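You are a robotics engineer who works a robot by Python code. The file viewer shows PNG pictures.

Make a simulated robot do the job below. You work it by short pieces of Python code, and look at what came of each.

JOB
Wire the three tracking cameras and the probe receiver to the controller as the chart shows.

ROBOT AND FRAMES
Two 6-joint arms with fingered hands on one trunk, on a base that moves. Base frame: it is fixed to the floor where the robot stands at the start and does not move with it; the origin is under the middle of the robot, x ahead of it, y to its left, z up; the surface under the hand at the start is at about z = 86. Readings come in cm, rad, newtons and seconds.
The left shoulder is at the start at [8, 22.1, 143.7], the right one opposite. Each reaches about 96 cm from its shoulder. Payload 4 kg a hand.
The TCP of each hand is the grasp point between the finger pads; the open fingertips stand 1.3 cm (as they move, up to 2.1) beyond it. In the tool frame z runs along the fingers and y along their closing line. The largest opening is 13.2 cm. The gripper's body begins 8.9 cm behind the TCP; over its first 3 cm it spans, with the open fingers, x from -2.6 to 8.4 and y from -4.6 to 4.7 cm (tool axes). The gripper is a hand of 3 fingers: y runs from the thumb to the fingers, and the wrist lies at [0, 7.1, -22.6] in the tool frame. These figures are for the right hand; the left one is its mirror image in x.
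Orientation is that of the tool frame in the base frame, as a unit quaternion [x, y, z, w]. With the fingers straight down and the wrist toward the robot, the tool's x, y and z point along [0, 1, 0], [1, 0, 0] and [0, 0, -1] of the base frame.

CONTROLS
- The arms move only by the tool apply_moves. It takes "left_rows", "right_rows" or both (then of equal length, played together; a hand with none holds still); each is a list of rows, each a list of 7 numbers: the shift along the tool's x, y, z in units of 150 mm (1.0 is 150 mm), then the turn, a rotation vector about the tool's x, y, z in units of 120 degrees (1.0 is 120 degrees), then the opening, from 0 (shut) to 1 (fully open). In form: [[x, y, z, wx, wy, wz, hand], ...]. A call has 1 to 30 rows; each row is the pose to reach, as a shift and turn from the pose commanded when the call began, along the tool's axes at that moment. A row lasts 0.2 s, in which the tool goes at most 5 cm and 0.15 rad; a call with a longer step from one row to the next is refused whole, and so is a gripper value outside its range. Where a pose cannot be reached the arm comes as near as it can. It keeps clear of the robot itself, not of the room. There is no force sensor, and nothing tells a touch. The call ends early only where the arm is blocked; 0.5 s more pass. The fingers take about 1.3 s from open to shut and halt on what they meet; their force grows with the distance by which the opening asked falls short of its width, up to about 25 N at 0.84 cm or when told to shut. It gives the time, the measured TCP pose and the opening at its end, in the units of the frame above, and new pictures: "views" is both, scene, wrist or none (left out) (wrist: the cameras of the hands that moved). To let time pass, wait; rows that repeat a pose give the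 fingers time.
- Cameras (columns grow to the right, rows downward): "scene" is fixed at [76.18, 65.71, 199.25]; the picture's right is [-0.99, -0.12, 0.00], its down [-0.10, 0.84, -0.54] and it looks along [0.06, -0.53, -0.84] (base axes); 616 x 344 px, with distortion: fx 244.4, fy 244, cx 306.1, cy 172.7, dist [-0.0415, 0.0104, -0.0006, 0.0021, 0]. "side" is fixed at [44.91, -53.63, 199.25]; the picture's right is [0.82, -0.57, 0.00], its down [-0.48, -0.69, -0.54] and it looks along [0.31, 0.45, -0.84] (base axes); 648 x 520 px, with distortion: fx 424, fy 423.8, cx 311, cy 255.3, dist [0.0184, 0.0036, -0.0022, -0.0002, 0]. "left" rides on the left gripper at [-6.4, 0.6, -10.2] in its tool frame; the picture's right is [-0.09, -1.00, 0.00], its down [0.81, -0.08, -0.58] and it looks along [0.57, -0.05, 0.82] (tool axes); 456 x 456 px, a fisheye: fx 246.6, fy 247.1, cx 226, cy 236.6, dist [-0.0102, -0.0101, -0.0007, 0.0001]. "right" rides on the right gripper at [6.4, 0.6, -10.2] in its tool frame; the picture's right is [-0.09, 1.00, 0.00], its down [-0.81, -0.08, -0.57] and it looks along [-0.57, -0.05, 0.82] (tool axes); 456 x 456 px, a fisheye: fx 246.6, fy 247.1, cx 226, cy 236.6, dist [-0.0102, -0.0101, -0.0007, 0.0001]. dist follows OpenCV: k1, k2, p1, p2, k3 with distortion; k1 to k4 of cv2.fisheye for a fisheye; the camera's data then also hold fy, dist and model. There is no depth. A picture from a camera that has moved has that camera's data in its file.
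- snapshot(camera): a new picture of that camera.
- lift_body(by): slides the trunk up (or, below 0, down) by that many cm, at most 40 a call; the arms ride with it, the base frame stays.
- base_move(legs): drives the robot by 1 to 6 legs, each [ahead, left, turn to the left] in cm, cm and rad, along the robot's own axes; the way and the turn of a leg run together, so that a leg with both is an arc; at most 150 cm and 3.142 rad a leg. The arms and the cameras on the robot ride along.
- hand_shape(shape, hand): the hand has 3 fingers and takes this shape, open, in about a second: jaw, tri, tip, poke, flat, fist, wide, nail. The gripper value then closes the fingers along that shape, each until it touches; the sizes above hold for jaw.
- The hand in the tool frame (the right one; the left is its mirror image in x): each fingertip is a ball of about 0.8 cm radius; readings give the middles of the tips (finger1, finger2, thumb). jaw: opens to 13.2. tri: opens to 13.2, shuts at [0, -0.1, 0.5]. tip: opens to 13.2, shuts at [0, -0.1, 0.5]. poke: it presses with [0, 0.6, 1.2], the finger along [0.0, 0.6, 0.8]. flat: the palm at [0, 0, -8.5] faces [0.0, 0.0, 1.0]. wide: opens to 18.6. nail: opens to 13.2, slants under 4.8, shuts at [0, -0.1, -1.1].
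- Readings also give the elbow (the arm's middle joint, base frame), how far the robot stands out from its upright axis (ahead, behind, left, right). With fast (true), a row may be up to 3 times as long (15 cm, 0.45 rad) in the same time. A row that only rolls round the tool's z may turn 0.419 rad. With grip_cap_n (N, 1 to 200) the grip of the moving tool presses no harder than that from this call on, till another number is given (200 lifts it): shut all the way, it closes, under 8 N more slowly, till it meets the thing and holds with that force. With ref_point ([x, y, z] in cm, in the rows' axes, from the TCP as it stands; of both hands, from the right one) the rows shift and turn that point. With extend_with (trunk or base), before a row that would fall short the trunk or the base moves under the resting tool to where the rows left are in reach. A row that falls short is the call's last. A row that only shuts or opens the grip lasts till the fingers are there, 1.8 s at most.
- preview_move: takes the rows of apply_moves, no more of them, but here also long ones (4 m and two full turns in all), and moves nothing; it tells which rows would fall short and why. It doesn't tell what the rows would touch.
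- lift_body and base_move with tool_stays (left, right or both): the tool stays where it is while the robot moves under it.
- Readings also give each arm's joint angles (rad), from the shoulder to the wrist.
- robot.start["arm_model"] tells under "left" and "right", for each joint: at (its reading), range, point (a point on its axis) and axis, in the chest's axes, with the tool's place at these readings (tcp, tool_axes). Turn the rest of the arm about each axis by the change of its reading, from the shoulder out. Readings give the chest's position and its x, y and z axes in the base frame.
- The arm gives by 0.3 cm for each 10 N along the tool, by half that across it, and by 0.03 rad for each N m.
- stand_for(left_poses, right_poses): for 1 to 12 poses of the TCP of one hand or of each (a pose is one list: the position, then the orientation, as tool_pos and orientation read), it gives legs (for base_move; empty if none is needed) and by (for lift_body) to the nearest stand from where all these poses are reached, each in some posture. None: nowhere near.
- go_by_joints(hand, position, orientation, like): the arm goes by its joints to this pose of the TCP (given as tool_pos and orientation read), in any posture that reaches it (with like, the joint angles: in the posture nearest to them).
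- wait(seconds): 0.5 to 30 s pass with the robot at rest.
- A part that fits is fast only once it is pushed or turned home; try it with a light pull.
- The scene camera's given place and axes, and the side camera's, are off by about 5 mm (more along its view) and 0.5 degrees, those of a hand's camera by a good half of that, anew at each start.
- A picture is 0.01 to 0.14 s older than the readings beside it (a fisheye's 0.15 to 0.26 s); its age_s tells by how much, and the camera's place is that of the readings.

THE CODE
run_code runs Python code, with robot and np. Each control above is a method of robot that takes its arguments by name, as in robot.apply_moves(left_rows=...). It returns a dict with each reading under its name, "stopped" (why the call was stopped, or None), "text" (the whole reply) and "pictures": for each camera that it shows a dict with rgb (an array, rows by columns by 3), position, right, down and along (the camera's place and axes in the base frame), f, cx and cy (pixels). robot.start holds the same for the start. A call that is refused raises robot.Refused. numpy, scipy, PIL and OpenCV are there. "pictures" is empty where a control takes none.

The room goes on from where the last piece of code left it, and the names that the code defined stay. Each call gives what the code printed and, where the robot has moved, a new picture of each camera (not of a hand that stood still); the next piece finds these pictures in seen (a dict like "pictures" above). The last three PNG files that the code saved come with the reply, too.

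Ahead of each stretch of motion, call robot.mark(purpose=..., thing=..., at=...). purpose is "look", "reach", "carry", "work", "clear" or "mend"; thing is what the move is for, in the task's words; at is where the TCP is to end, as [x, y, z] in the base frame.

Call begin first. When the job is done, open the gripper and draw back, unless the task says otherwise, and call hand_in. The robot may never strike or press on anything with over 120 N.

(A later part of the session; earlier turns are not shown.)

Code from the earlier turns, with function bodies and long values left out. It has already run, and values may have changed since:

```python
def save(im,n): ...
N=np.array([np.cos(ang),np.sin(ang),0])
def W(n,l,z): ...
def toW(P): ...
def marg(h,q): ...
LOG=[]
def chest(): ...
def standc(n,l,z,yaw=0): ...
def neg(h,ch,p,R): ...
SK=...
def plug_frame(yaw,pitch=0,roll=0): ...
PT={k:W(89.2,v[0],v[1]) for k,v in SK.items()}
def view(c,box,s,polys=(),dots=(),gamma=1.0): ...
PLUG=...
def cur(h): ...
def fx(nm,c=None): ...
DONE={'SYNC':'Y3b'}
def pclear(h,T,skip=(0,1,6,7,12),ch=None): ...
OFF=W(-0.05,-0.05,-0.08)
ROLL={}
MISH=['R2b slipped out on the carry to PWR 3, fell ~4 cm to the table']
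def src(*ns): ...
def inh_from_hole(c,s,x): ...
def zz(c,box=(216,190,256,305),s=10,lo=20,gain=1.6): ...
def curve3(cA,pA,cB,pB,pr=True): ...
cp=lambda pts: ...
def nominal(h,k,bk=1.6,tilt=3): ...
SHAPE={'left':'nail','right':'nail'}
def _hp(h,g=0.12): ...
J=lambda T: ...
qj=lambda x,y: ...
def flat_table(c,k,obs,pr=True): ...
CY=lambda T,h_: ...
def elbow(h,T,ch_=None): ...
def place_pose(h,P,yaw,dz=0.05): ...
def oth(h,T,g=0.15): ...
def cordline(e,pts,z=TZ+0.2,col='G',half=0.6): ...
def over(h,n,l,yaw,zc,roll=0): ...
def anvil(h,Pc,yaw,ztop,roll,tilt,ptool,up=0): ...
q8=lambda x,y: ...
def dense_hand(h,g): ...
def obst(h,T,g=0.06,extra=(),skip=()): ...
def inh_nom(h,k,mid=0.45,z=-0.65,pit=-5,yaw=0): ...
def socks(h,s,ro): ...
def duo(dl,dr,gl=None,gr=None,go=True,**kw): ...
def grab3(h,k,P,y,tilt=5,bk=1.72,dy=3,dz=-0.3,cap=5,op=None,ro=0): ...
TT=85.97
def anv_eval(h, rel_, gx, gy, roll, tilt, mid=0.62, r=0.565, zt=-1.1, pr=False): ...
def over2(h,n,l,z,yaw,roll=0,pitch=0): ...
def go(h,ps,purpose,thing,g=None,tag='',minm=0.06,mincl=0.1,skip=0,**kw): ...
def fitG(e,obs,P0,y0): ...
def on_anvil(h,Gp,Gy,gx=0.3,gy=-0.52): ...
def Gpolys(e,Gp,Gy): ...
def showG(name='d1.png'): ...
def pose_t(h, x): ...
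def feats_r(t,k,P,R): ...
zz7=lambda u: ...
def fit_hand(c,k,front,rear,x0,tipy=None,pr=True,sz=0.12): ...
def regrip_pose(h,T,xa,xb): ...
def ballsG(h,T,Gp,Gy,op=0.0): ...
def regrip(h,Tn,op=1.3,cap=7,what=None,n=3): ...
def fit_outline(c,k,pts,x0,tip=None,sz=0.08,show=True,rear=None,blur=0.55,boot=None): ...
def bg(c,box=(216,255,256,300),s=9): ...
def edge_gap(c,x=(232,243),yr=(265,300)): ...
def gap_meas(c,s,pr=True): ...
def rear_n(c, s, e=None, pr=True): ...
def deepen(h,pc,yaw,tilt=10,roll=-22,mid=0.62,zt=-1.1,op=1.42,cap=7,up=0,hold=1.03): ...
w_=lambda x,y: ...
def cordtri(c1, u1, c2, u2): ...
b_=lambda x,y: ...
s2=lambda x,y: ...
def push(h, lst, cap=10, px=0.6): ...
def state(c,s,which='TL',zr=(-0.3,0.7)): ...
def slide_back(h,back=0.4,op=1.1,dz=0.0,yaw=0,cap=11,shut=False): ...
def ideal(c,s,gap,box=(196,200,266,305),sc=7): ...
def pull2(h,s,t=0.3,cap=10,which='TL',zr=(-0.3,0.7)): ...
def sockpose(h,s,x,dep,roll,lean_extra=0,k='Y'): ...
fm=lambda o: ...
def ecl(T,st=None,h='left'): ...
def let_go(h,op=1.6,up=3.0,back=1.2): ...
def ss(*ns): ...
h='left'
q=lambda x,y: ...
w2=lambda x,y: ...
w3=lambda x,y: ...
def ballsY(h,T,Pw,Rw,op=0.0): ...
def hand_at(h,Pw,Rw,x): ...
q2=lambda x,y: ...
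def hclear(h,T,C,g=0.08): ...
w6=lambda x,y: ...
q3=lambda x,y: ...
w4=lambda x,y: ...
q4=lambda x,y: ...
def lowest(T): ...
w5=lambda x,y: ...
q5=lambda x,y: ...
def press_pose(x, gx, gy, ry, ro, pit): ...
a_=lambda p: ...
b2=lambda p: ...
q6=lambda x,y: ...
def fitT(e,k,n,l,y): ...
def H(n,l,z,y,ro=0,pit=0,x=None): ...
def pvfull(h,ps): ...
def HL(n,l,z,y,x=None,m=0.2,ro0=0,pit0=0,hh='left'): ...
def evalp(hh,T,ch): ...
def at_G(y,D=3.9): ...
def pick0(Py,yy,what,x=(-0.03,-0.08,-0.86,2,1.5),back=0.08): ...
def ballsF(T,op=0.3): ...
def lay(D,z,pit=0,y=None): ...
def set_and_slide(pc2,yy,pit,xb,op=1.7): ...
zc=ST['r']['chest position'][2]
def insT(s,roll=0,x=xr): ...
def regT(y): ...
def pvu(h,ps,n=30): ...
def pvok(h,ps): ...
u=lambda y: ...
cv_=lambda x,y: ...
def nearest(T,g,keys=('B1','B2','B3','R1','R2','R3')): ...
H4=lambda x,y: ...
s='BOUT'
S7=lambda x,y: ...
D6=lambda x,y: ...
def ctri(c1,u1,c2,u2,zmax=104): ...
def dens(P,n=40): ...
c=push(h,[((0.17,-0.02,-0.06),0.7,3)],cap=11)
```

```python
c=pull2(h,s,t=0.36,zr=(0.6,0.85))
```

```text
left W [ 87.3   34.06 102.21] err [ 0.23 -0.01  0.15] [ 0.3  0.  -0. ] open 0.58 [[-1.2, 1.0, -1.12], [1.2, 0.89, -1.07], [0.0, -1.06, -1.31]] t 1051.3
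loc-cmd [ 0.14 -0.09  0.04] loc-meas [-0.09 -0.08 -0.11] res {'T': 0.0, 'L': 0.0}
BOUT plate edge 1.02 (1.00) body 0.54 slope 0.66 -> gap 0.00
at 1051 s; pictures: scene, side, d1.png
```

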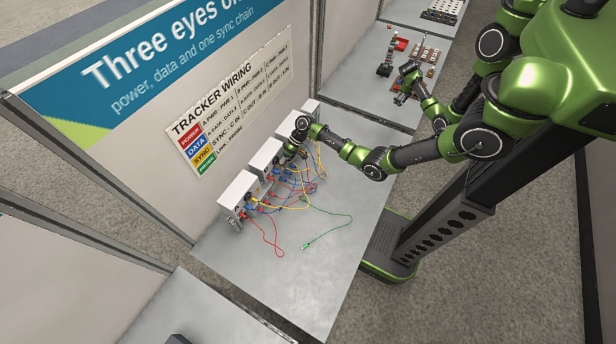

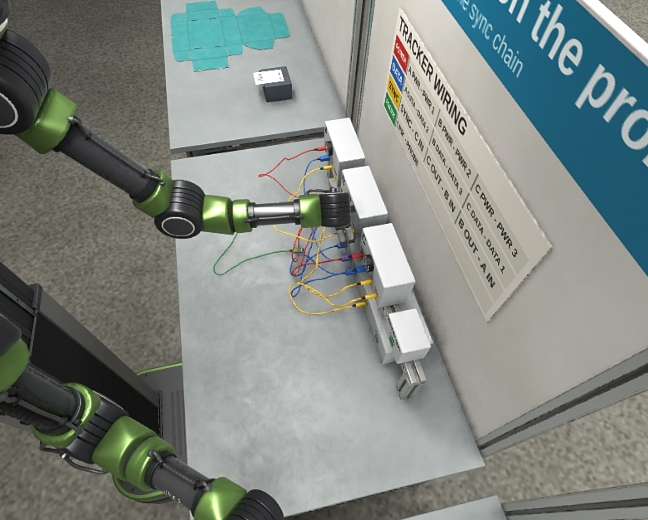

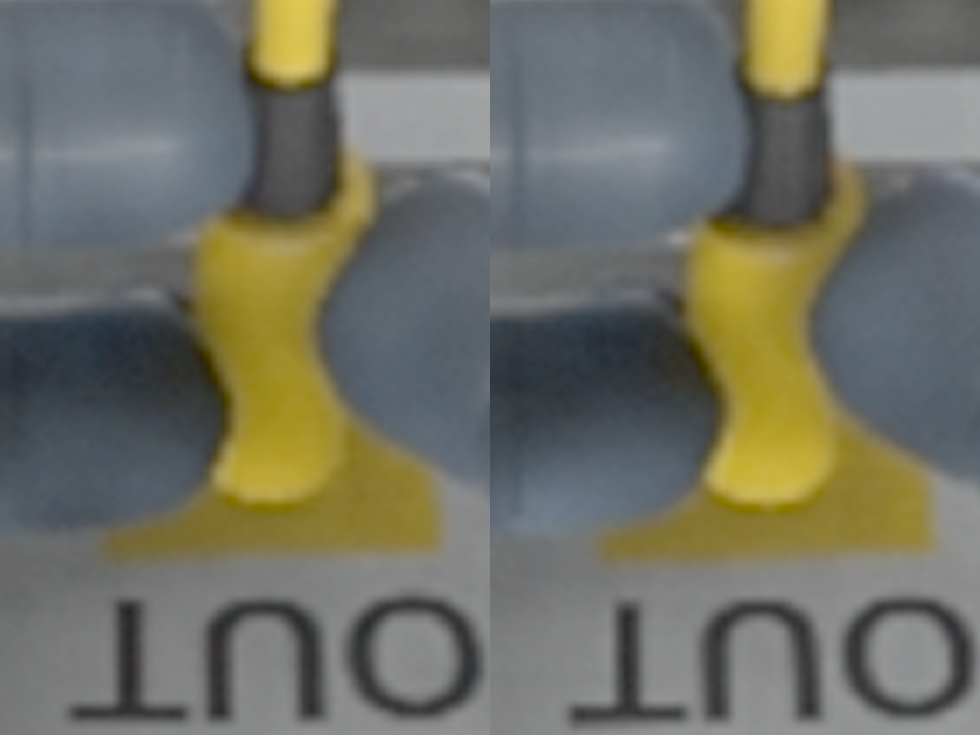

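```python
DONE[s]='Y2a'
print(PLUG['G'],PLUG['B'],ROLL,SK['LINK'],SK['PROBE'],toW(PT['LINK']),toW(PT['PROBE']),toW(OFF))
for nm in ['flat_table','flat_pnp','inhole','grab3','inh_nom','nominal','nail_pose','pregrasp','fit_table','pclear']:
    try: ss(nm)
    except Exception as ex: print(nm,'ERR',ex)
```

```text
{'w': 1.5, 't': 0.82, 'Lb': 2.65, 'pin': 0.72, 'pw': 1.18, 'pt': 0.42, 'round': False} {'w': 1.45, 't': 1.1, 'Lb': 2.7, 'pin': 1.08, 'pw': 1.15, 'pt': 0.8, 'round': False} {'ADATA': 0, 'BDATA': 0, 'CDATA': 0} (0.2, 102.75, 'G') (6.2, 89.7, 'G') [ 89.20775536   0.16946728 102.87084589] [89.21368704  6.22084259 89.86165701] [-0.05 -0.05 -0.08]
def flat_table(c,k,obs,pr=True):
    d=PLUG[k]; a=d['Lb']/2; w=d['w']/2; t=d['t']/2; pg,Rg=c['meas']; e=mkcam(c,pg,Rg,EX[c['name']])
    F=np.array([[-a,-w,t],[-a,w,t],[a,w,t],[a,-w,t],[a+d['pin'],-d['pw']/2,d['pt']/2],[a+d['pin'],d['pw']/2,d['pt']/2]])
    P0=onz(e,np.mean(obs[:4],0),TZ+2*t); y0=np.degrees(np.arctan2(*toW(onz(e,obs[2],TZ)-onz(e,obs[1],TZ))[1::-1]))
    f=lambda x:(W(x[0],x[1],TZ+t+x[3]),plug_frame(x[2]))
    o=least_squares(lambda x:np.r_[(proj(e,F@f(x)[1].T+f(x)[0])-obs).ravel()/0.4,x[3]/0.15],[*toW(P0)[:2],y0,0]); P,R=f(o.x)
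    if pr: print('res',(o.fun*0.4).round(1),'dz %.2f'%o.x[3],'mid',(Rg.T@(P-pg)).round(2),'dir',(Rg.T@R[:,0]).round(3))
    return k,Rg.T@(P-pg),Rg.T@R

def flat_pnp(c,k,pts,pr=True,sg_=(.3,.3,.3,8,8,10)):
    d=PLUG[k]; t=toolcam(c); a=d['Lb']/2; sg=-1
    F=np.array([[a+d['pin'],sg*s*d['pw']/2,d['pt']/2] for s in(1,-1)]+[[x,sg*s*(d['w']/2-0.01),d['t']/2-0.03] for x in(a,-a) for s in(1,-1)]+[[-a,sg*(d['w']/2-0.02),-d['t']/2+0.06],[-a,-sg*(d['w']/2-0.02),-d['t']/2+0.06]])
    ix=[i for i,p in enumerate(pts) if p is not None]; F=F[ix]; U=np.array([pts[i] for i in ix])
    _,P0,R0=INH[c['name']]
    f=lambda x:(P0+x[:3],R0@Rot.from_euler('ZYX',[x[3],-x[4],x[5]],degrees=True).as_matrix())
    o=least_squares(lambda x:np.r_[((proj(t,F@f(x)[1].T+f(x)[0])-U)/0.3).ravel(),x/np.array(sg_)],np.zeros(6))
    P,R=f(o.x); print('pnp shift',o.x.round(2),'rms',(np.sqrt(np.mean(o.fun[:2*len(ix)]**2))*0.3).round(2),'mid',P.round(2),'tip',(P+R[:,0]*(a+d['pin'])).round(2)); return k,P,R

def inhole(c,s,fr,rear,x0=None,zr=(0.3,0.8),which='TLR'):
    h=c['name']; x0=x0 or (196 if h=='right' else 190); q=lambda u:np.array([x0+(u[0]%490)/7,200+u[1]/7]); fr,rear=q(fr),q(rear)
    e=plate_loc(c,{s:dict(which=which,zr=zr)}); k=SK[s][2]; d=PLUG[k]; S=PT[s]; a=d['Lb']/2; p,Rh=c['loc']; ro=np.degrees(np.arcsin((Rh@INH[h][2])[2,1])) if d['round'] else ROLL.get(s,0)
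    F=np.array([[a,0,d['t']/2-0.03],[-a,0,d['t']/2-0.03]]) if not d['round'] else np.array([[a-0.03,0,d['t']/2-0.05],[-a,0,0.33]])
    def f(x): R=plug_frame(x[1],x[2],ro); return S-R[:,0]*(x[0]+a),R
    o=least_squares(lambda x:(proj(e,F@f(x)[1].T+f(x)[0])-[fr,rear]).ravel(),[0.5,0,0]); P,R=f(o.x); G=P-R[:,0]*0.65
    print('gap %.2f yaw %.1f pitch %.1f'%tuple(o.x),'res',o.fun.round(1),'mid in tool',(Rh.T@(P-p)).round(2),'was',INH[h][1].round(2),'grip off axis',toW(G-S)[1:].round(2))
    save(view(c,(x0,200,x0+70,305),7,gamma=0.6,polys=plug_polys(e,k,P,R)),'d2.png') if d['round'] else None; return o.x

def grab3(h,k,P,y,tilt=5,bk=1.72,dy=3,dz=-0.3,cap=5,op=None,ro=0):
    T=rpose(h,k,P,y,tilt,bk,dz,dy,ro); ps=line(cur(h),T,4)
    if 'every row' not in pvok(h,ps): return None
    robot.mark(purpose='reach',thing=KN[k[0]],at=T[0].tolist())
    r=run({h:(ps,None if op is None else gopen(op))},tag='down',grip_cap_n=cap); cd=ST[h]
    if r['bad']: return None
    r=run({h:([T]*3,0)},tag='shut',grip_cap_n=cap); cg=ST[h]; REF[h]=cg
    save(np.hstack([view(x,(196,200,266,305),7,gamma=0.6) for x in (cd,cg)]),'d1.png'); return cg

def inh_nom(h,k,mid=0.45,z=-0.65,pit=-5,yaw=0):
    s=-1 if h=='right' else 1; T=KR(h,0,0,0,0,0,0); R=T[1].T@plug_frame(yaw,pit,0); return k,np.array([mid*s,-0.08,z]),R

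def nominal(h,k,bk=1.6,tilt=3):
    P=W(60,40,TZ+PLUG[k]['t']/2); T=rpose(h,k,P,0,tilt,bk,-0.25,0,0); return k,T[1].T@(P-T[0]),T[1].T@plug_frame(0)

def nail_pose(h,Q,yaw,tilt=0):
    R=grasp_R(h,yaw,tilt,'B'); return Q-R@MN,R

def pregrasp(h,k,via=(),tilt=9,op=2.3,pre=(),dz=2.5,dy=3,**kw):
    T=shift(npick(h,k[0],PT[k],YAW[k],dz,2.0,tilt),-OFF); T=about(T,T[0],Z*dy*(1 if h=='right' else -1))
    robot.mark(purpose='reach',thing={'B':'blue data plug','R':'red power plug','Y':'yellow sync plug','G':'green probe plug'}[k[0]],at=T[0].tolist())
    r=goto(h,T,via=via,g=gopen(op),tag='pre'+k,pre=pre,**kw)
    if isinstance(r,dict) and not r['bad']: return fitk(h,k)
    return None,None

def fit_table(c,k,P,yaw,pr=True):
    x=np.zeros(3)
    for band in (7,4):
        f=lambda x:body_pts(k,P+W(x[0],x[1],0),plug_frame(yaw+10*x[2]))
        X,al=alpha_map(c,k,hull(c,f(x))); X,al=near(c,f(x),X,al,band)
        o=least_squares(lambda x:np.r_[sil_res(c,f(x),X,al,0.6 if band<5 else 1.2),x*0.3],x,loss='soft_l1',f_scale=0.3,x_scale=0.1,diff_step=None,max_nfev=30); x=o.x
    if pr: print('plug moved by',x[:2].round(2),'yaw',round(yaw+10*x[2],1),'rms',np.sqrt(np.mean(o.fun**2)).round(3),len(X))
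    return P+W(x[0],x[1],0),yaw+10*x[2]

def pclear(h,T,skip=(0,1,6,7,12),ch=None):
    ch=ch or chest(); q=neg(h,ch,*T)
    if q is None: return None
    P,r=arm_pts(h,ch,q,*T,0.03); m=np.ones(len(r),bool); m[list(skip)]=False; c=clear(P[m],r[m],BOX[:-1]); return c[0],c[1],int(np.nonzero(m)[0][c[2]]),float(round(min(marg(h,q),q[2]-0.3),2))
at 1051 s; pictures: none, as the robot has not moved
```

```python
print(SHAPE,len(LOG),MISH if 'MISH' in globals() else '')
last=None
for i,x in enumerate(LOG):
    if x['name'] in('left','right') and 'tips' in x:
        jaw=x['tips'][:,2].mean()>-0.2 and abs(x['tips'][2,1])<2.5
        if jaw or x['tag'] in('shut',): print(i,x['name'],x['tag'],'JAW' if jaw else '',toW(x['tool'][0]).round(1),x['tips'].round(1).tolist())
```

```text
preSYNC4 JAW [84.6 17.1 91.1] [[-1.2, 0.5, 0.4], [1.2, 0.5, 0.4], [-0.0, -0.6, 0.3]]
57 right  JAW [83.4 -3.2 91.5] [[1.2, 2.1, 0.4], [-1.2, 2.1, 0.4], [-0.0, -2.2, 0.4]]
59 right drop4 JAW [83.3 -3.3 91.4] [[1.2, 2.1, 0.4], [-1.2, 2.1, 0.4], [-0.0, -2.2, 0.4]]
60 left drop4 JAW [84.6 17.  90.9] [[-1.2, 0.5, 0.4], [1.2, 0.5, 0.4], [-0.0, -0.6, 0.3]]
65 left  JAW [83.7 38.2 91.3] [[-1.3, 1.6, 0.5], [1.2, 1.6, 0.4], [0.1, -1.7, 0.4]]
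68 left  JAW [83.8 38.3 91.3] [[-1.3, 1.6, 0.5], [1.2, 1.6, 0.4], [0.1, -1.7, 0.4]]
70 left  JAW [83.8 38.3 91.3] [[-1.3, 1.6, 0.5], [1.2, 1.6, 0.4], [0.1, -1.7, 0.4]]
72 left  JAW [83.8 38.3 91.3] [[-1.3, 1.6, 0.5], [1.2, 1.6, 0.4], [0.1, -1.7, 0.4]]
74 left  JAW [83.7 38.3 91.4] [[-1.3, 1.6, 0.5], [1.2, 1.6, 0.4], [0.1, -1.7, 0.4]]
77 left enter2 JAW [83.7 38.1 91.3] [[-1.3, 1.6, 0.5], [1.2, 1.6, 0.4], [0.1, -1.7, 0.4]]
80 left  JAW [83.7 38.3 91.4] [[-1.3, 1.6, 0.5], [1.2, 1.6, 0.4], [0.1, -1.7, 0.4]]
83 left  JAW [83.8 38.3 91.4] [[-1.3, 1.6, 0.5], [1.2, 1.6, 0.4], [0.1, -1.7, 0.4]]
88 left push JAW [83.7 38.1 91.3] [[-1.3, 1.6, 0.5], [1.2, 1.6, 0.4], [0.1, -1.7, 0.4]]
90 left  JAW [83.7 38.3 91.4] [[-1.3, 1.6, 0.5], [1.2, 1.6, 0.4], [0.1, -1.7, 0.4]]
92 left  JAW [83.7 38.3 91.4] [[-1.3, 1.6, 0.5], [1.2, 1.6, 0.4], [0.1, -1.7, 0.4]]
94 left  JAW [83.7 38.3 91.4] [[-1.3, 1.6, 0.5], [1.2, 1.6, 0.4], [0.1, -1.7, 0.4]]
96 left  JAW [83.8 38.3 91.4] [[-1.3, 1.6, 0.5], [1.2, 1.6, 0.4], [0.1, -1.7, 0.4]]
98 left  JAW [83.7 38.3 91.4] [[-1.3, 1.6, 0.5], [1.2, 1.6, 0.4], [0.1, -1.7, 0.4]]
103 left x JAW [83.7 38.1 91.3] [[-1.3, 1.6, 0.5], [1.2, 1.6, 0.4], [0.1, -1.7, 0.4]]
105 left  JAW [83.7 38.2 91.3] [[-1.3, 1.6, 0.5], [1.2, 1.6, 0.4], [0.1, -1.7, 0.4]]
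108 left rake0 JAW [75.3 23.8 90.3] [[-1.2, 2.0, 0.5], [1.3, 2.0, 0.5], [0.0, -2.2, 0.4]]
109 left rake1 JAW [69.  23.  87.5] [[-1.1, 0.2, 0.4], [1.2, 0.2, 0.4], [-0.1, -0.4, 0.3]]
110 left rake2 JAW [49.1 20.8 87.6] [[-1.1, 0.2, 0.4], [1.2, 0.2, 0.4], [-0.1, -0.4, 0.3]]
119 right shut  [77.6 11.4 85.8] [[1.2, 1.3, -1.1], [-1.2, 1.4, -1.1], [-0.0, -1.4, -1.3]]
132 right shut  [ 95.3 -18.5  86.2] [[1.1, 1.4, -1.1], [-1.2, 1.5, -1.2], [0.0, -1.3, -1.3]]
135 right shut  [ 95.9 -20.4  85.9] [[1.2, 1.3, -1.1], [-1.2, 1.4, -1.0], [-0.0, -1.5, -1.2]]
150 right shut  [67.4 -1.6 86.1] [[1.2, 1.0, -1.1], [-1.2, 1.3, -1.1], [0.1, -1.4, -1.2]]
157 right shut  [49.4 70.3 85.9] [[1.1, 1.1, -1.1], [-1.1, 1.1, -0.9], [0.0, -1.2, -1.2]]
168 left shut  [68.3 42.1 85.9] [[-1.2, 1.1, -1.0], [1.2, 1.1, -1.0], [-0.0, -1.2, -1.2]]
174 left shut  [84.1 45.6 85.8] [[-1.2, 1.1, -1.0], [1.2, 1.0, -1.0], [0.0, -1.4, -1.3]]
180 left shut  [83.6 45.4 85.7] [[-1.1, 1.1, -1.1], [1.2, 1.1, -1.1], [0.0, -1.3, -1.3]]
204 right shut  [81.9 -5.4 86. ] [[1.3, 1.5, -1.1], [-1.2, 1.3, -1.1], [0.0, -1.5, -1.0]]
205 right shut  [81.8 -5.3 85.9] [[1.2, 1.4, -1.1], [-1.2, 1.3, -1.0], [0.0, -1.4, -1.2]]
216 right cord JAW [83.4 10.9 87.4] [[1.2, 2.0, 0.4], [-1.2, 2.2, 0.5], [-0.0, -2.0, 0.4]]
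217 right cord JAW [83.4 11.  87.5] [[1.2, 0.5, 0.6], [-1.3, 0.5, 0.7], [-0.0, -0.7, 0.5]]
218 right drag JAW [76.   1.9 87.7] [[1.2, 0.2, 0.5], [-1.2, 0.3, 0.5], [0.0, -0.3, 0.4]]
219 right drag JAW [68.   0.5 87.8] [[1.2, 0.2, 0.6], [-1.2, 0.3, 0.5], [0.0, -0.3, 0.3]]
224 right shut  [80.7 -0.6 86.1] [[1.2, 1.1, -1.1], [-1.2, 1.4, -1.1], [-0.0, -1.2, -1.2]]
244 right shut  [75.9 17.9 86. ] [[1.2, 1.3, -1.1], [-1.2, 1.3, -1.1], [0.0, -1.5, -1.2]]
254 right shut  [73.4 41.2 85.9] [[1.2, 1.0, -1.1], [-1.2, 1.0, -1.0], [-0.0, -1.1, -1.3]]
260 left shut  [61.3 57.5 85.7] [[-1.2, 0.8, -1.0], [1.2, 1.0, -1.0], [0.1, -1.2, -1.2]]
261 right shut  [73.3 41.2 85.7] [[1.2, 1.2, -1.2], [-1.2, 1.2, -1.1], [0.0, -1.2, -1.3]]
272 right shut  [70.8 40.  85.8] [[1.2, 1.0, -1.2], [-1.2, 1.1, -1.0], [-0.0, -1.2, -1.2]]
305 left shut  [72.  41.4 86.9] [[-1.2, 0.6, -0.9], [1.2, 0.5, -0.9], [0.0, -1.0, -1.0]]
312 left preGa JAW [66.5 73.4 90.4] [[-1.2, 2.0, 0.4], [1.2, 1.9, 0.4], [0.1, -1.9, 0.3]]
313 left down JAW [66.8 73.5 87.6] [[-1.2, 1.7, 0.5], [1.2, 1.8, 0.5], [0.1, -1.8, 0.4]]
314 left shut JAW [66.9 73.5 87.4] [[-1.2, 1.4, 0.5], [1.3, 1.4, 0.6], [-0.0, -1.6, 0.4]]
315 left lift JAW [66.9 73.5 88.8] [[-1.2, 1.5, 0.5], [1.3, 1.4, 0.6], [-0.0, -1.4, 0.5]]
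317 left preGb JAW [63.5 93.9 94.5] [[-1.2, 1.4, 0.4], [1.3, 1.4, 0.6], [0.0, -1.5, 0.4]]
321 right shut  [65.  70.1 85.9] [[1.2, 1.4, -1.1], [-1.2, 1.4, -1.2], [-0.0, -1.4, -1.3]]
323 left layGa JAW [64.3 84.8 87.4] [[-1.2, 1.4, 0.4], [1.3, 1.4, 0.6], [0.0, -1.5, 0.4]]
327 left layGa JAW [71.7 84.9 87.4] [[-1.3, 1.5, 0.5], [1.3, 1.4, 0.6], [0.0, -1.5, 0.4]]
333 left shut  [48.4 65.9 85.9] [[-1.1, 1.2, -1.0], [1.2, 1.0, -1.1], [0.0, -1.4, -1.3]]
336 left shut  [48.6 65.8 85.8] [[-1.2, 1.2, -1.2], [1.3, 1.1, -1.1], [-0.0, -1.1, -1.2]]
355 left shut  [78.6 64.4 85.8] [[-1.2, 0.5, -1.0], [1.2, 0.4, -1.0], [-0.0, -0.7, -1.2]]
361 left shut  [78.6 72.5 85.8] [[-1.2, 1.2, -1.1], [1.2, 1.1, -1.1], [0.0, -1.2, -1.3]]
364 left shut  [78.8 72.8 85.8] [[-1.2, 1.0, -1.1], [1.2, 1.1, -1.2], [0.0, -1.2, -1.2]]
374 left shut  [78.5 67.1 86. ] [[-1.2, 0.5, -0.9], [1.2, 0.5, -1.1], [-0.1, -0.7, -1.0]]
383 left shut  [78.7 73.3 85.7] [[-1.2, 1.2, -1.1], [1.2, 1.1, -1.1], [0.0, -1.2, -1.3]]
385 left shut  [78.4 73.2 85.8] [[-1.2, 1.1, -1.1], [1.2, 1.0, -1.1], [0.0, -1.3, -1.4]]
394 left shut  [65.7 78.7 85.9] [[-1.2, 0.8, -1.0], [1.2, 0.5, -0.9], [0.0, -1.8, -1.2]]
398 left shut  [65.2 83.  85.9] [[-1.2, 1.2, -1.1], [1.2, 1.1, -1.1], [-0.0, -1.1, -1.2]]
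404 left shut  [74.2 86.5 86.4] [[-1.1, 1.5, -1.1], [1.2, 1.2, -1.2], [0.0, -1.1, -1.2]]
408 left shut  [74.5 86.5 86.4] [[-1.2, 1.3, -1.0], [1.2, 1.0, -1.1], [-0.0, -1.4, -1.2]]
412 left shut  [74.3 86.9 86.4] [[-1.2, 1.5, -1.1], [1.1, 1.2, -1.1], [0.0, -1.1, -1.4]]
427 left shut  [73.6 86.3 85.7] [[-1.2, 1.2, -1.1], [1.2, 1.3, -1.1], [-0.0, -1.5, -1.3]]
451 left shut  [ 62.1 -13.9  85.8] [[-1.2, 1.2, -1.0], [1.3, 1.1, -1.1], [0.0, -1.2, -1.3]]
455 left shut  [67.5 64.5 86.2] [[-1.1, 1.2, -1.1], [1.2, 1.1, -1.2], [0.1, -1.2, -1.4]]
457 left shut  [67.7 64.7 86.4] [[-1.1, 1.3, -1.0], [1.3, 1.1, -1.2], [0.0, -1.2, -1.2]]
474 left shut  [60.9 14.1 85.8] [[-1.2, 1.0, -1.1], [1.2, 1.2, -1.1], [0.0, -1.3, -1.3]]
488 left shut  [80.  49.2 89.7] [[-1.2, 0.6, -1.0], [1.2, 0.6, -1.0], [-0.0, -1.0, -1.1]]
498 left shut  [69.1 54.5 85.9] [[-1.2, 1.2, -1.1], [1.2, 1.2, -1.1], [-0.1, -1.3, -1.3]]
510 left shut  [ 86.9  46.1 101.5] [[-1.1, 1.0, -1.2], [1.1, 1.1, -1.0], [0.0, -1.1, -1.3]]
518 left shut  [56.  31.2 85.8] [[-1.2, 0.4, -1.0], [1.1, 0.4, -0.9], [0.0, -0.7, -1.2]]
527 left shut  [65.8 47.2 85.8] [[-1.2, 1.2, -1.1], [1.2, 1.0, -1.1], [0.0, -1.2, -1.3]]
548 left shut  [67.  63.9 86.1] [[-1.2, 1.1, -1.1], [1.2, 1.1, -1.0], [0.0, -1.3, -1.2]]
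560 left shut  [68.7 64.8 86.3] [[-1.2, 1.2, -1.1], [1.2, 1.0, -1.1], [-0.0, -1.2, -1.3]]
564 left shut  [68.7 64.4 86.5] [[-1.2, 1.3, -1.1], [1.2, 1.1, -1.1], [-0.0, -1.2, -1.1]]
568 left shut  [68.4 64.  86.4] [[-1.1, 1.3, -1.4], [1.1, 1.0, -1.1], [-0.1, -1.2, -1.3]]
581 left shut  [68.9 64.4 85.8] [[-1.2, 1.4, -1.1], [1.2, 1.3, -1.1], [-0.0, -1.6, -1.3]]
588 left shut  [56.4 55.6 85.9] [[-1.2, 1.1, -1.1], [1.2, 1.2, -1.1], [0.0, -1.1, -1.2]]
592 left shut  [63.3 65.  85.8] [[-1.2, 1.1, -1.1], [1.2, 1.1, -1.2], [0.0, -1.2, -1.3]]
611 left shut  [45.6 37.6 85.7] [[-1.2, 1.1, -1.1], [1.2, 0.9, -1.1], [0.0, -1.2, -1.3]]
618 left shut  [61.1 32.5 85.8] [[-1.2, 1.1, -1.2], [1.2, 1.2, -1.1], [0.0, -1.1, -1.3]]
622 left shut  [50.6 33.1 85.8] [[-1.2, 1.1, -1.1], [1.2, 1.3, -1.2], [0.0, -1.2, -1.4]]
639 left shut  [53.7 32.3 85.8] [[-1.1, 1.2, -1.2], [1.2, 1.1, -1.1], [0.0, -1.2, -1.3]]
643 left shut  [58.7 64.4 85.8] [[-1.2, 0.9, -1.0], [1.2, 1.1, -1.0], [0.0, -1.2, -1.2]]
654 left shut  [66.7 36.  85.9] [[-1.2, 1.1, -1.1], [1.2, 1.0, -1.1], [0.1, -1.2, -1.3]]
658 left shut  [58.5 64.  85.8] [[-1.2, 1.1, -1.1], [1.2, 1.1, -1.1], [0.0, -1.3, -1.2]]
661 left shut  [58.6 63.9 85.8] [[-1.2, 1.1, -1.1], [1.2, 1.0, -1.1], [0.0, -1.2, -1.3]]
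at 1051 s; pictures: none, as the robot has not moved
```

```python
ims=[view(LOG[i],(186,170,276,305),4,gamma=0.6) for i in (313,314,315,317)]
ims2=[view(LOG[i],(186,170,276,305),4,gamma=0.6) for i in (323,427,581,582)]
save(np.vstack([np.hstack(ims),np.hstack(ims2)]),'d1.png')
for i in (313,314,315,317,323,427,428,581,582,583): x=LOG[i]; print(i,x['tag'],toW(x['tool'][0]).round(2),x['tips'].round(2).tolist())
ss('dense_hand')
```

```text
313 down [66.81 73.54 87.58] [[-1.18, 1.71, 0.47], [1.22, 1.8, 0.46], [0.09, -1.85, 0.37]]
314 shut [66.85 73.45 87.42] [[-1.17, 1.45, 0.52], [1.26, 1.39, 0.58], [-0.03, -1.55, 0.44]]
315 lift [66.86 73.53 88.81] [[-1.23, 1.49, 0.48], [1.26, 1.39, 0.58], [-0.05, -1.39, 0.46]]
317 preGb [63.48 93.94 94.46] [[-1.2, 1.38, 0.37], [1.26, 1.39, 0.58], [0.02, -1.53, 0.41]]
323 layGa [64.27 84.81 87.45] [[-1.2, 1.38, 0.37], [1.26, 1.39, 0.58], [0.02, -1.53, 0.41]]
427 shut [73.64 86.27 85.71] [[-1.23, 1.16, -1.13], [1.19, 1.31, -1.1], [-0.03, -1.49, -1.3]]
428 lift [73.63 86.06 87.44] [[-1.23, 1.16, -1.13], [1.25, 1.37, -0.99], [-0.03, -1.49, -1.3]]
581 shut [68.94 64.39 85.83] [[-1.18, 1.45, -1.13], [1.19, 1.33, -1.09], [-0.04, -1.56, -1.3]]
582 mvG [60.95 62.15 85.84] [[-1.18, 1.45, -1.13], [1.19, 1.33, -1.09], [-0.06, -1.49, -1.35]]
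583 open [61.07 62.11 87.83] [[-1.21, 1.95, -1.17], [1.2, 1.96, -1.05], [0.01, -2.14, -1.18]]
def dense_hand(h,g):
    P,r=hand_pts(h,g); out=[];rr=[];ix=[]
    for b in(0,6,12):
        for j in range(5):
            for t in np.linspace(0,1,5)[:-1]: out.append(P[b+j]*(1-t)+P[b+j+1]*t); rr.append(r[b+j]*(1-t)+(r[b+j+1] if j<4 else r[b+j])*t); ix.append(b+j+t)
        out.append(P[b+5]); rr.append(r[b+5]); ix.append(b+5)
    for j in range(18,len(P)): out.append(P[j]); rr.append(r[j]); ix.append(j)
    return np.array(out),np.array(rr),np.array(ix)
at 1051 s; pictures: d1.png
```

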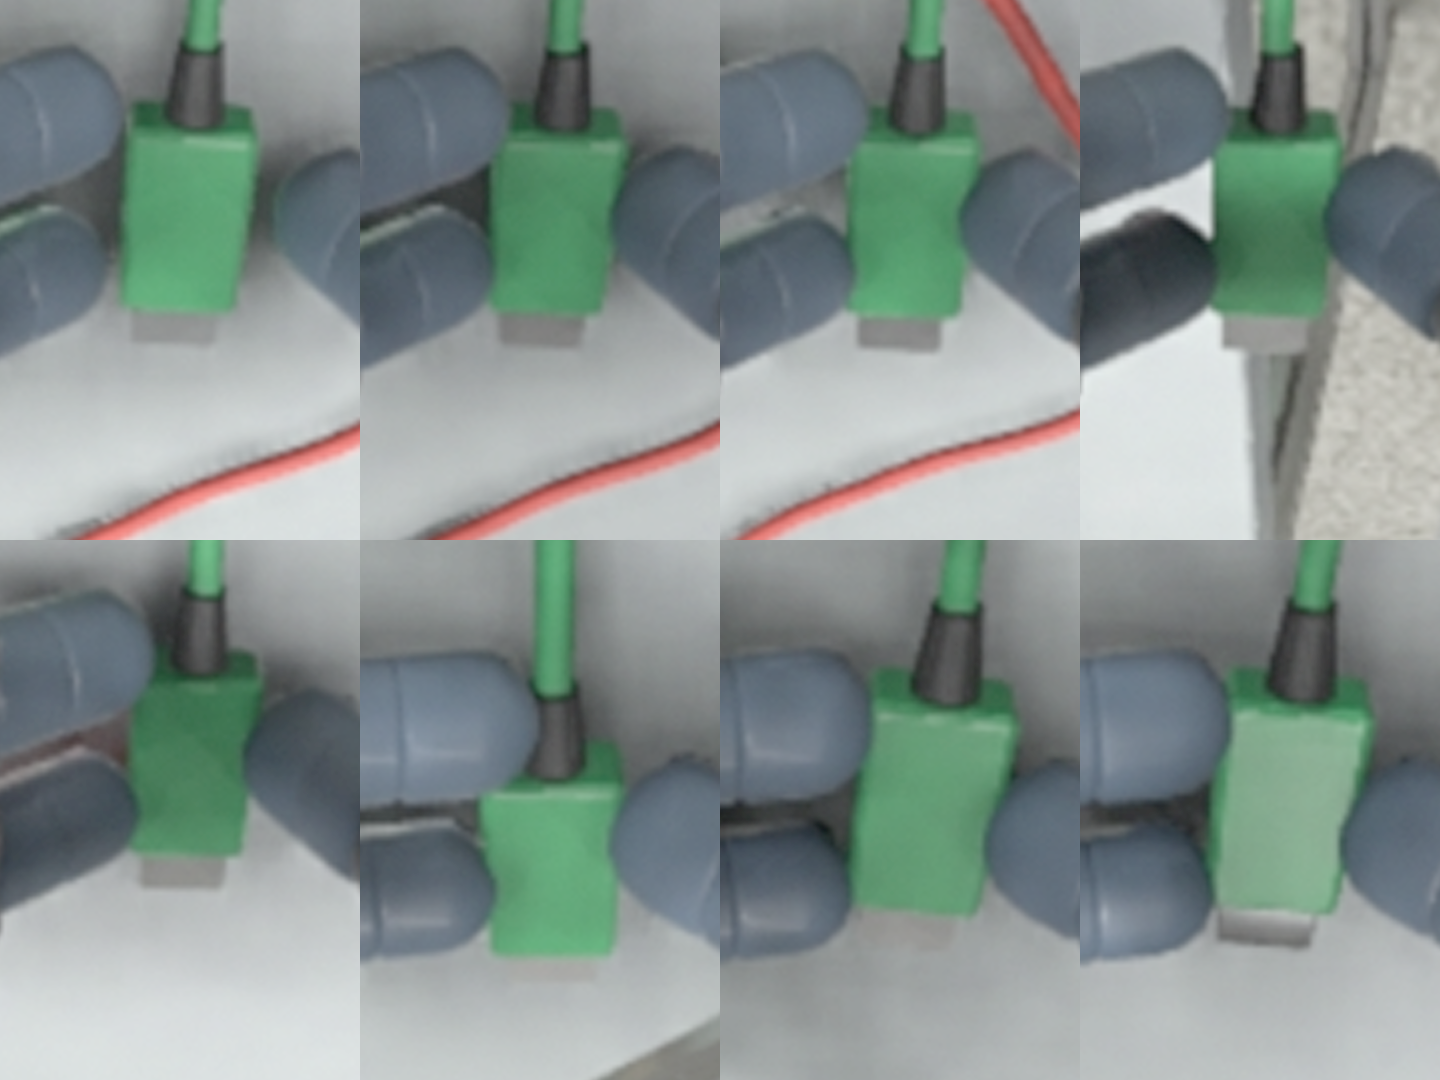

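```python
idx=[i for i in range(425,436) if LOG[i]['name']=='left']
for i in idx: x=LOG[i]; print(i,x['tag'],toW(x['tool'][0]).round(2),x['tips'].round(2).tolist())
save(np.hstack([view(LOG[i],(186,170,276,305),3,gamma=0.6) for i in idx[:6]]),'d1.png')
idx=[i for i in range(204,252) if LOG[i]['name']=='right']
for i in idx: x=LOG[i]; print(i,x['tag'],toW(x['tool'][0]).round(2),x['tips'].round(2).tolist(),round(float(np.degrees(np.arcsin(x['tool'][1][:,2]@N))),1))
```

```text
426 down [73.72 86.3  85.95] [[-1.2, 1.92, -0.99], [1.15, 1.87, -1.11], [-0.01, -1.95, -1.34]]
427 shut [73.64 86.27 85.71] [[-1.23, 1.16, -1.13], [1.19, 1.31, -1.1], [-0.03, -1.49, -1.3]]
428 lift [73.63 86.06 87.44] [[-1.23, 1.16, -1.13], [1.25, 1.37, -0.99], [-0.03, -1.49, -1.3]]
429 liftG [ 66.41  65.52 105.85] [[-1.19, 0.35, -1.09], [1.25, 0.31, -1.13], [-0.04, -0.56, -1.37]]
204 shut [81.89 -5.36 85.95] [[1.26, 1.46, -1.11], [-1.21, 1.32, -1.07], [0.02, -1.46, -1.05]] 7.7
205 shut [81.75 -5.31 85.94] [[1.22, 1.39, -1.06], [-1.23, 1.27, -1.05], [0.05, -1.42, -1.16]] 7.9
206  [81.75 -5.18 89.73] [[1.22, 1.39, -1.06], [-1.23, 1.27, -1.05], [0.05, -1.42, -1.16]] 7.9
207 preADATA [ 85.05  63.35 101.98] [[1.26, 1.25, -1.09], [-1.23, 1.27, -1.05], [0.05, -1.42, -1.16]] 11.7
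208 ins [ 86.8   63.57 101.97] [[1.23, 1.45, -1.08], [-1.23, 1.27, -1.05], [0.05, -1.42, -1.16]] 11.8
209 ins [ 86.98  63.57 102.17] [[1.18, 1.53, -1.07], [-1.18, 1.28, -1.03], [0.05, -1.36, -1.22]] 14.0
211 ins [ 87.22  63.19 102.23] [[1.18, 1.53, -1.07], [-1.22, 1.48, -0.96], [0.01, -1.18, -1.23]] 14.6
212 ins [ 87.35  63.29 102.41] [[1.18, 1.53, -1.07], [-1.22, 1.48, -0.96], [0.01, -1.18, -1.23]] 16.1
213 ins [ 87.34  63.24 102.53] [[1.21, 1.31, -1.15], [-1.22, 1.48, -0.96], [0.05, -1.21, -1.18]] 16.9
215  [81.37 10.64 92.61] [[1.17, 7.03, 0.63], [-1.26, 6.93, 0.68], [0.01, -7.3, 0.45]] 1.6
216 cord [83.39 10.92 87.41] [[1.15, 2.01, 0.35], [-1.23, 2.18, 0.51], [-0.03, -2.02, 0.35]] -0.3
217 cord [83.43 10.97 87.53] [[1.15, 0.53, 0.6], [-1.26, 0.47, 0.66], [-0.04, -0.7, 0.47]] -0.2
218 drag [76.03  1.94 87.72] [[1.25, 0.16, 0.53], [-1.17, 0.34, 0.52], [0.02, -0.27, 0.37]] 0.1
219 drag [68.02  0.51 87.81] [[1.24, 0.23, 0.6], [-1.17, 0.34, 0.52], [0.03, -0.29, 0.28]] -0.1
221  [78.19 -0.27 90.9 ] [[1.23, 7.17, 0.59], [-1.17, 7.08, 0.6], [-0.01, -7.4, 0.37]] 8.1
222 preB1a [80.66 -0.95 88.31] [[1.16, 2.15, -1.1], [-1.18, 2.23, -1.1], [-0.05, -2.18, -1.19]] 5.9
223 down [80.73 -0.6  86.08] [[1.16, 1.95, -1.11], [-1.22, 2.01, -1.14], [-0.01, -2.08, -1.16]] 5.7
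224 shut [80.72 -0.58 86.08] [[1.19, 1.13, -1.08], [-1.19, 1.41, -1.07], [-0.01, -1.24, -1.23]] 5.7
225 preBDATA [ 85.22  42.39 102.12] [[1.19, 1.13, -1.08], [-1.19, 1.41, -1.07], [-0.01, -1.24, -1.23]] 11.6
226 ins [ 86.3   42.58 102.01] [[1.25, 1.42, -1.12], [-1.21, 1.41, -1.13], [0.05, -1.05, -1.26]] 8.9
228 fix [ 85.88  42.36 101.82] [[1.18, 1.24, -1.12], [-1.16, 1.32, -1.06], [-0.01, -1.19, -1.19]] 6.3
229 ins [ 86.37  42.61 101.93] [[1.31, 1.26, -1.01], [-1.16, 1.32, -1.06], [-0.01, -1.19, -1.19]] 7.4
230 ins [ 86.68  42.61 102.35] [[1.17, 1.36, -1.18], [-1.18, 1.12, -1.08], [-0.01, -1.19, -1.19]] 9.4
231 ins [ 87.4   42.5  102.56] [[1.17, 1.36, -1.18], [-1.18, 1.12, -1.08], [0.02, -1.06, -1.23]] 13.0
232 ins [ 87.43  42.52 102.6 ] [[1.17, 1.36, -1.18], [-1.2, 1.28, -1.05], [0.02, -1.06, -1.23]] 14.8
233 ins [ 87.2   42.56 102.67] [[1.2, 1.2, -1.07], [-1.22, 1.19, -1.14], [-0.04, -1.21, -1.27]] 15.5
236 preB2a [72.53 15.05 88.63] [[1.11, 2.43, -1.01], [-1.2, 2.37, -1.05], [-0.01, -2.47, -1.18]] 1.9
237 topple [74.06 15.73 87.47] [[1.11, 2.43, -1.01], [-1.2, 2.37, -1.05], [-0.01, -2.47, -1.18]] 1.9
238 topple [74.75 17.46 87.58] [[1.16, 2.11, -1.16], [-1.19, 2.12, -1.14], [0.03, -2.22, -1.24]] 1.9
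240 topple [74.42 14.97 87.16] [[1.17, 2.02, -1.25], [-1.19, 2.12, -1.14], [0.03, -2.22, -1.24]] 1.6
241 topple [74.94 17.11 87.58] [[1.21, 2.19, -1.02], [-1.24, 2.15, -0.96], [0.03, -2.22, -1.24]] 0.6
242 topple [77.06 17.37 86.26] [[1.21, 2.19, -1.02], [-1.2, 2.04, -1.08], [0.03, -2.22, -1.24]] 2.1
243 topple [75.21 16.74 87.5 ] [[1.26, 2.11, -1.03], [-1.21, 2.07, -1.12], [0.03, -2.22, -1.24]] 1.9
244 shut [75.87 17.92 85.95] [[1.23, 1.26, -1.07], [-1.22, 1.28, -1.06], [0.04, -1.48, -1.16]] 3.7
245 preCDATA [ 85.38  21.57 101.8 ] [[1.23, 1.26, -1.07], [-1.21, 1.35, -0.99], [-0.05, -1.29, -1.3]] 10.9
246 ins [ 86.5   21.5  102.11] [[1.23, 1.26, -1.07], [-1.21, 1.35, -0.99], [-0.05, -1.29, -1.3]] 11.9
247 ins [ 87.38  21.49 102.16] [[1.2, 1.13, -1.17], [-1.21, 1.35, -0.99], [-0.05, -1.29, -1.3]] 13.8
248 ins [ 87.19  21.59 102.3 ] [[1.2, 1.13, -1.17], [-1.21, 1.35, -0.99], [0.06, -1.35, -1.19]] 14.4
at 1051 s; pictures: d1.png
```

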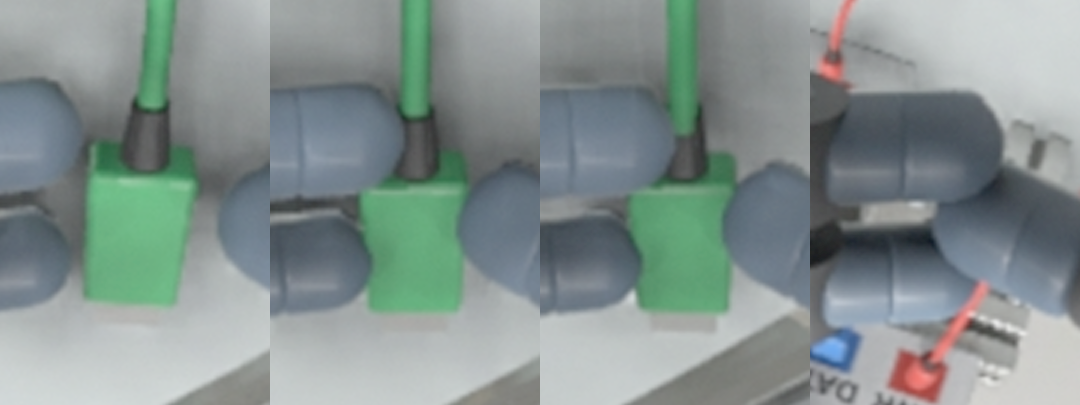

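```python
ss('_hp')
def Gins(hh,s_,mid=0.55,z=-0.55,lean=0,roll=0,gap=0):
    return hand_at(hh,PT[s_]-N*(1.325+gap),plug_frame(0,0,roll),[mid,-0.08,z,0,lean])
for s_ in ('PROBE','LINK'):
  for hh in ('left','right'):
    for lean in (0,5,10,15):
        T=Gins(hh,s_,lean=lean,roll=-2 if hh=='left' else 2); best=None
        for l in range(-40,41,5):
            ch=standc(19.4,l,zc); pc_=pclear(hh,T,ch=ch)
            if pc_ and (best is None or min(pc_[3],0.35)>min(best[1][3],0.35)+0.01): best=(l,pc_)
        print(s_,hh,lean,obst(hh,T),best)
```

```text
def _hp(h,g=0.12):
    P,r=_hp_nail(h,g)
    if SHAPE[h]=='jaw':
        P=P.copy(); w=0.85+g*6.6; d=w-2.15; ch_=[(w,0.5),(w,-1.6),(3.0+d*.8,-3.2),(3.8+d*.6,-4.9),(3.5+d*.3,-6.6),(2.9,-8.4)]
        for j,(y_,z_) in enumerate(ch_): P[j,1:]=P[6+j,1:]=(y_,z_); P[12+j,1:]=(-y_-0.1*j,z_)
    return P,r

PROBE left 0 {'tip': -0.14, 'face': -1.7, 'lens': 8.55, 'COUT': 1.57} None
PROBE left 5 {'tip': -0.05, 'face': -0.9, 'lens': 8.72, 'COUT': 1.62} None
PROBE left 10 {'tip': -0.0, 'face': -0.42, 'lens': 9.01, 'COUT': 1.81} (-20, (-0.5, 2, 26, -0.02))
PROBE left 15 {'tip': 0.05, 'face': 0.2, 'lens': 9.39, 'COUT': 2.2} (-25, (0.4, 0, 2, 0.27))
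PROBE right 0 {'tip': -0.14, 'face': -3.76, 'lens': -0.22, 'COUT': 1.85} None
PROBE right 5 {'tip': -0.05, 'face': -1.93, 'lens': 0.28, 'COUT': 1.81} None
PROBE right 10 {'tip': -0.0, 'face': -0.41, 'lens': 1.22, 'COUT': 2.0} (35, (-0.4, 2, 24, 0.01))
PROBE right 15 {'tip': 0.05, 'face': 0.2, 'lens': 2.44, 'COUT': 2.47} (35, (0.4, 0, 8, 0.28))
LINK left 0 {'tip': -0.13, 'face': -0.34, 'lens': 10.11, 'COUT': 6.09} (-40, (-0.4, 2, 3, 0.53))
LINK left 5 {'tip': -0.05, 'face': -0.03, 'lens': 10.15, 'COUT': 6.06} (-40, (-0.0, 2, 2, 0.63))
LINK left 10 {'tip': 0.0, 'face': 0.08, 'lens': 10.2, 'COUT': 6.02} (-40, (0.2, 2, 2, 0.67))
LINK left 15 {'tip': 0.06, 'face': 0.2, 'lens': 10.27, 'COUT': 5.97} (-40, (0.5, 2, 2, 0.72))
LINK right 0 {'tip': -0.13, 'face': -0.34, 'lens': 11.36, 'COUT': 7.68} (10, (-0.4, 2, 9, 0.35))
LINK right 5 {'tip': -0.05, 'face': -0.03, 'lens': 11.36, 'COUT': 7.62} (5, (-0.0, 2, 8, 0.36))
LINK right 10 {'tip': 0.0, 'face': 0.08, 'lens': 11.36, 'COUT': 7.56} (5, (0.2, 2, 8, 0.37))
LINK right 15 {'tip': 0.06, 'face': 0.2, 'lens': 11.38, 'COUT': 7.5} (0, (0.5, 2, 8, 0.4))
at 1051 s; pictures: none, as the robot has not moved
```

```python
def HG(n,l,z,y,ro=-2,pit=0,x=(0.1,-0.05,-0.5,0,0),jaw=True,hh='left'):
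    T=hand_at(hh,W(n,l,TT+z),plug_frame(y,pit,ro),list(x)); return J(T) if jaw else T
Ps={'drag-45':HG(64,59.4,0.6,-45,x=(0.6,0,-0.6,0,3)),'drag-25':HG(64.7,60.5,0.6,-25,x=(0.6,0,-0.6,0,3)),'cord':HG(62,43,0.4,0),'cord180':HG(62,43,0.4,180),'Gb':HG(60,42,0.41,10),'Ga':HG(61,62,0.41,62),'ov150':HG(57.7,64.2,0.6,150,x=(0.6,0,-0.6,0,3)),'ov150n':HG(57.7,64.2,0.6,150,x=(0.6,0,-0.6,0,3),jaw=False)}
print(list(Ps))
for l in (0,5,13.6,20,30,40):
    ch=standc(19.4,l,zc); print(l,['%5.2f/%2.0f'%evalp(h,T,ch) for T in Ps.values()])
for s_,lean in (('PROBE',13),('PROBE',15),('LINK',6),('LINK',10)):
  for jaw in (0,1):
    T=Gins('left',s_,lean=lean,roll=0); T=J(T) if jaw else T
    print(s_,lean,jaw,[(l,'%4.2f/%2.0f'%evalp(h,T,standc(19.4,l,zc))) for l in (-35,-25,-15,-5,5,13.6)],[(dz,'%4.2f'%evalp(h,T,standc(19.4,-5,zc+dz))[0]) for dz in (-5,-10,-15)])
```

```text
['drag-45', 'drag-25', 'cord', 'cord180', 'Gb', 'Ga', 'ov150', 'ov150n']
0 ['-0.03/46', ' 0.36/48', ' 0.82/37', ' 0.23/44', ' 0.70/36', ' 0.06/57', '-1.00/ 0', '-1.00/ 0']
5 ['-0.13/42', ' 0.46/44', ' 0.74/35', ' 0.26/41', ' 0.62/34', ' 0.37/52', '-0.05/59', '-1.00/ 0']
13.6 [' 0.12/37', ' 0.66/38', ' 0.59/34', ' 0.34/37', ' 0.46/33', ' 0.31/46', ' 0.06/49', ' 0.13/50']
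20 [' 0.35/33', ' 0.83/35', ' 0.47/34', ' 0.44/35', ' 0.35/33', ' 0.22/42', ' 0.02/44', ' 0.08/45']
30 [' 0.72/31', ' 0.93/33', ' 0.32/35', ' 0.61/34', ' 0.21/35', ' 0.10/38', ' 0.04/38', ' 0.09/39']
40 [' 0.97/32', ' 0.75/33', ' 0.23/36', ' 0.79/35', ' 0.14/36', ' 0.01/37', ' 0.13/35', ' 0.18/35']
PROBE 13 0 [(-35, '-1.00/ 0'), (-25, '0.02/55'), (-15, '-0.09/54'), (-5, '-1.00/ 0'), (5, '-1.00/ 0'), (13.6, '-1.00/ 0')] [(-5, '0.16'), (-10, '0.45'), (-15, '0.35')]
PROBE 13 1 [(-35, '0.07/57'), (-25, '0.22/53'), (-15, '0.16/52'), (-5, '-1.00/ 0'), (5, '-1.00/ 0'), (13.6, '-1.00/ 0')] [(-5, '0.30'), (-10, '0.42'), (-15, '0.31')]
PROBE 15 0 [(-35, '-0.18/59'), (-25, '0.10/54'), (-15, '0.02/53'), (-5, '-1.00/ 0'), (5, '-1.00/ 0'), (13.6, '-1.00/ 0')] [(-5, '0.22'), (-10, '0.48'), (-15, '0.36')]
PROBE 15 1 [(-35, '0.15/55'), (-25, '0.27/52'), (-15, '0.22/51'), (-5, '-0.13/53'), (5, '-1.00/ 0'), (13.6, '-1.00/ 0')] [(-5, '0.35'), (-10, '0.43'), (-15, '0.32')]
LINK 6 0 [(-35, '0.57/54'), (-25, '0.45/52'), (-15, '0.37/51'), (-5, '0.23/52'), (5, '-1.00/ 0'), (13.6, '-1.00/ 0')] [(-5, '0.22'), (-10, '0.11'), (-15, '0.02')]
LINK 6 1 [(-35, '0.53/53'), (-25, '0.41/51'), (-15, '0.33/51'), (-5, '0.31/51'), (5, '-1.00/ 0'), (13.6, '-1.00/ 0')] [(-5, '0.18'), (-10, '0.08'), (-15, '-0.01')]
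LINK 10 0 [(-35, '0.60/52'), (-25, '0.48/50'), (-15, '0.39/50'), (-5, '0.35/50'), (5, '-1.00/ 0'), (13.6, '-1.00/ 0')] [(-5, '0.24'), (-10, '0.13'), (-15, '0.04')]
LINK 10 1 [(-35, '0.56/52'), (-25, '0.44/50'), (-15, '0.35/49'), (-5, '0.31/50'), (5, '-1.00/ 0'), (13.6, '-1.00/ 0')] [(-5, '0.20'), (-10, '0.10'), (-15, '0.01')]
at 1051 s; pictures: none, as the robot has not moved
```

```python
G0=np.array([61.2,62.2])
for jaw in (1,0):
  for y in (140,150,160,170,180):
    p=G0+3.7*u(y); f_=lambda T:(lambda q:None if q is None else (float(round(marg(h,q),2)),float(round(q[2],2))))(neg(h,chest(),*T))
    print(jaw,y,f_(HG(*p,0.6,y,-2,-8,x=(0.1,0,-0.5,0,0),jaw=jaw)),f_(HG(*p,0.6,y,-2,-8,x=(0.6,0,-0.7,0,11),jaw=jaw)),f_(HG(*p,2.2,y,-10,0,jaw=jaw)))
cs=robot.snapshot(camera='scene')['pictures']['scene']; cd_=robot.snapshot(camera='side')['pictures']['side']
sc=fx('scene',cs); sd=fx('side',cd_)
save(view(cs,(240,140,360,280),7),'d2.png'); save(view(cd_,(205,155,345,295),7),'d3.png')
```

```text
1 140 (0.06, 0.92) (0.07, 0.89) (0.07, 1.19)
1 150 (0.07, 0.99) (0.08, 0.92) (0.08, 1.21)
1 160 (0.09, 1.06) (0.09, 0.96) (0.1, 1.25)
1 170 (0.13, 1.13) (0.12, 1.0) (0.14, 1.28)
1 180 (0.19, 1.2) (0.17, 1.05) (0.19, 1.31)
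0 140 (0.13, 0.82) (0.14, 0.78) (0.13, 1.1)
0 150 (0.13, 0.9) (0.14, 0.82) (0.13, 1.14)
0 160 (0.15, 0.97) (0.16, 0.87) (0.15, 1.17)
0 170 (0.19, 1.05) (0.18, 0.92) (0.19, 1.2)
0 180 (0.24, 1.12) (0.22, 0.97) (0.24, 1.24)
at 1051 s; pictures: d2.png, d3.png
```

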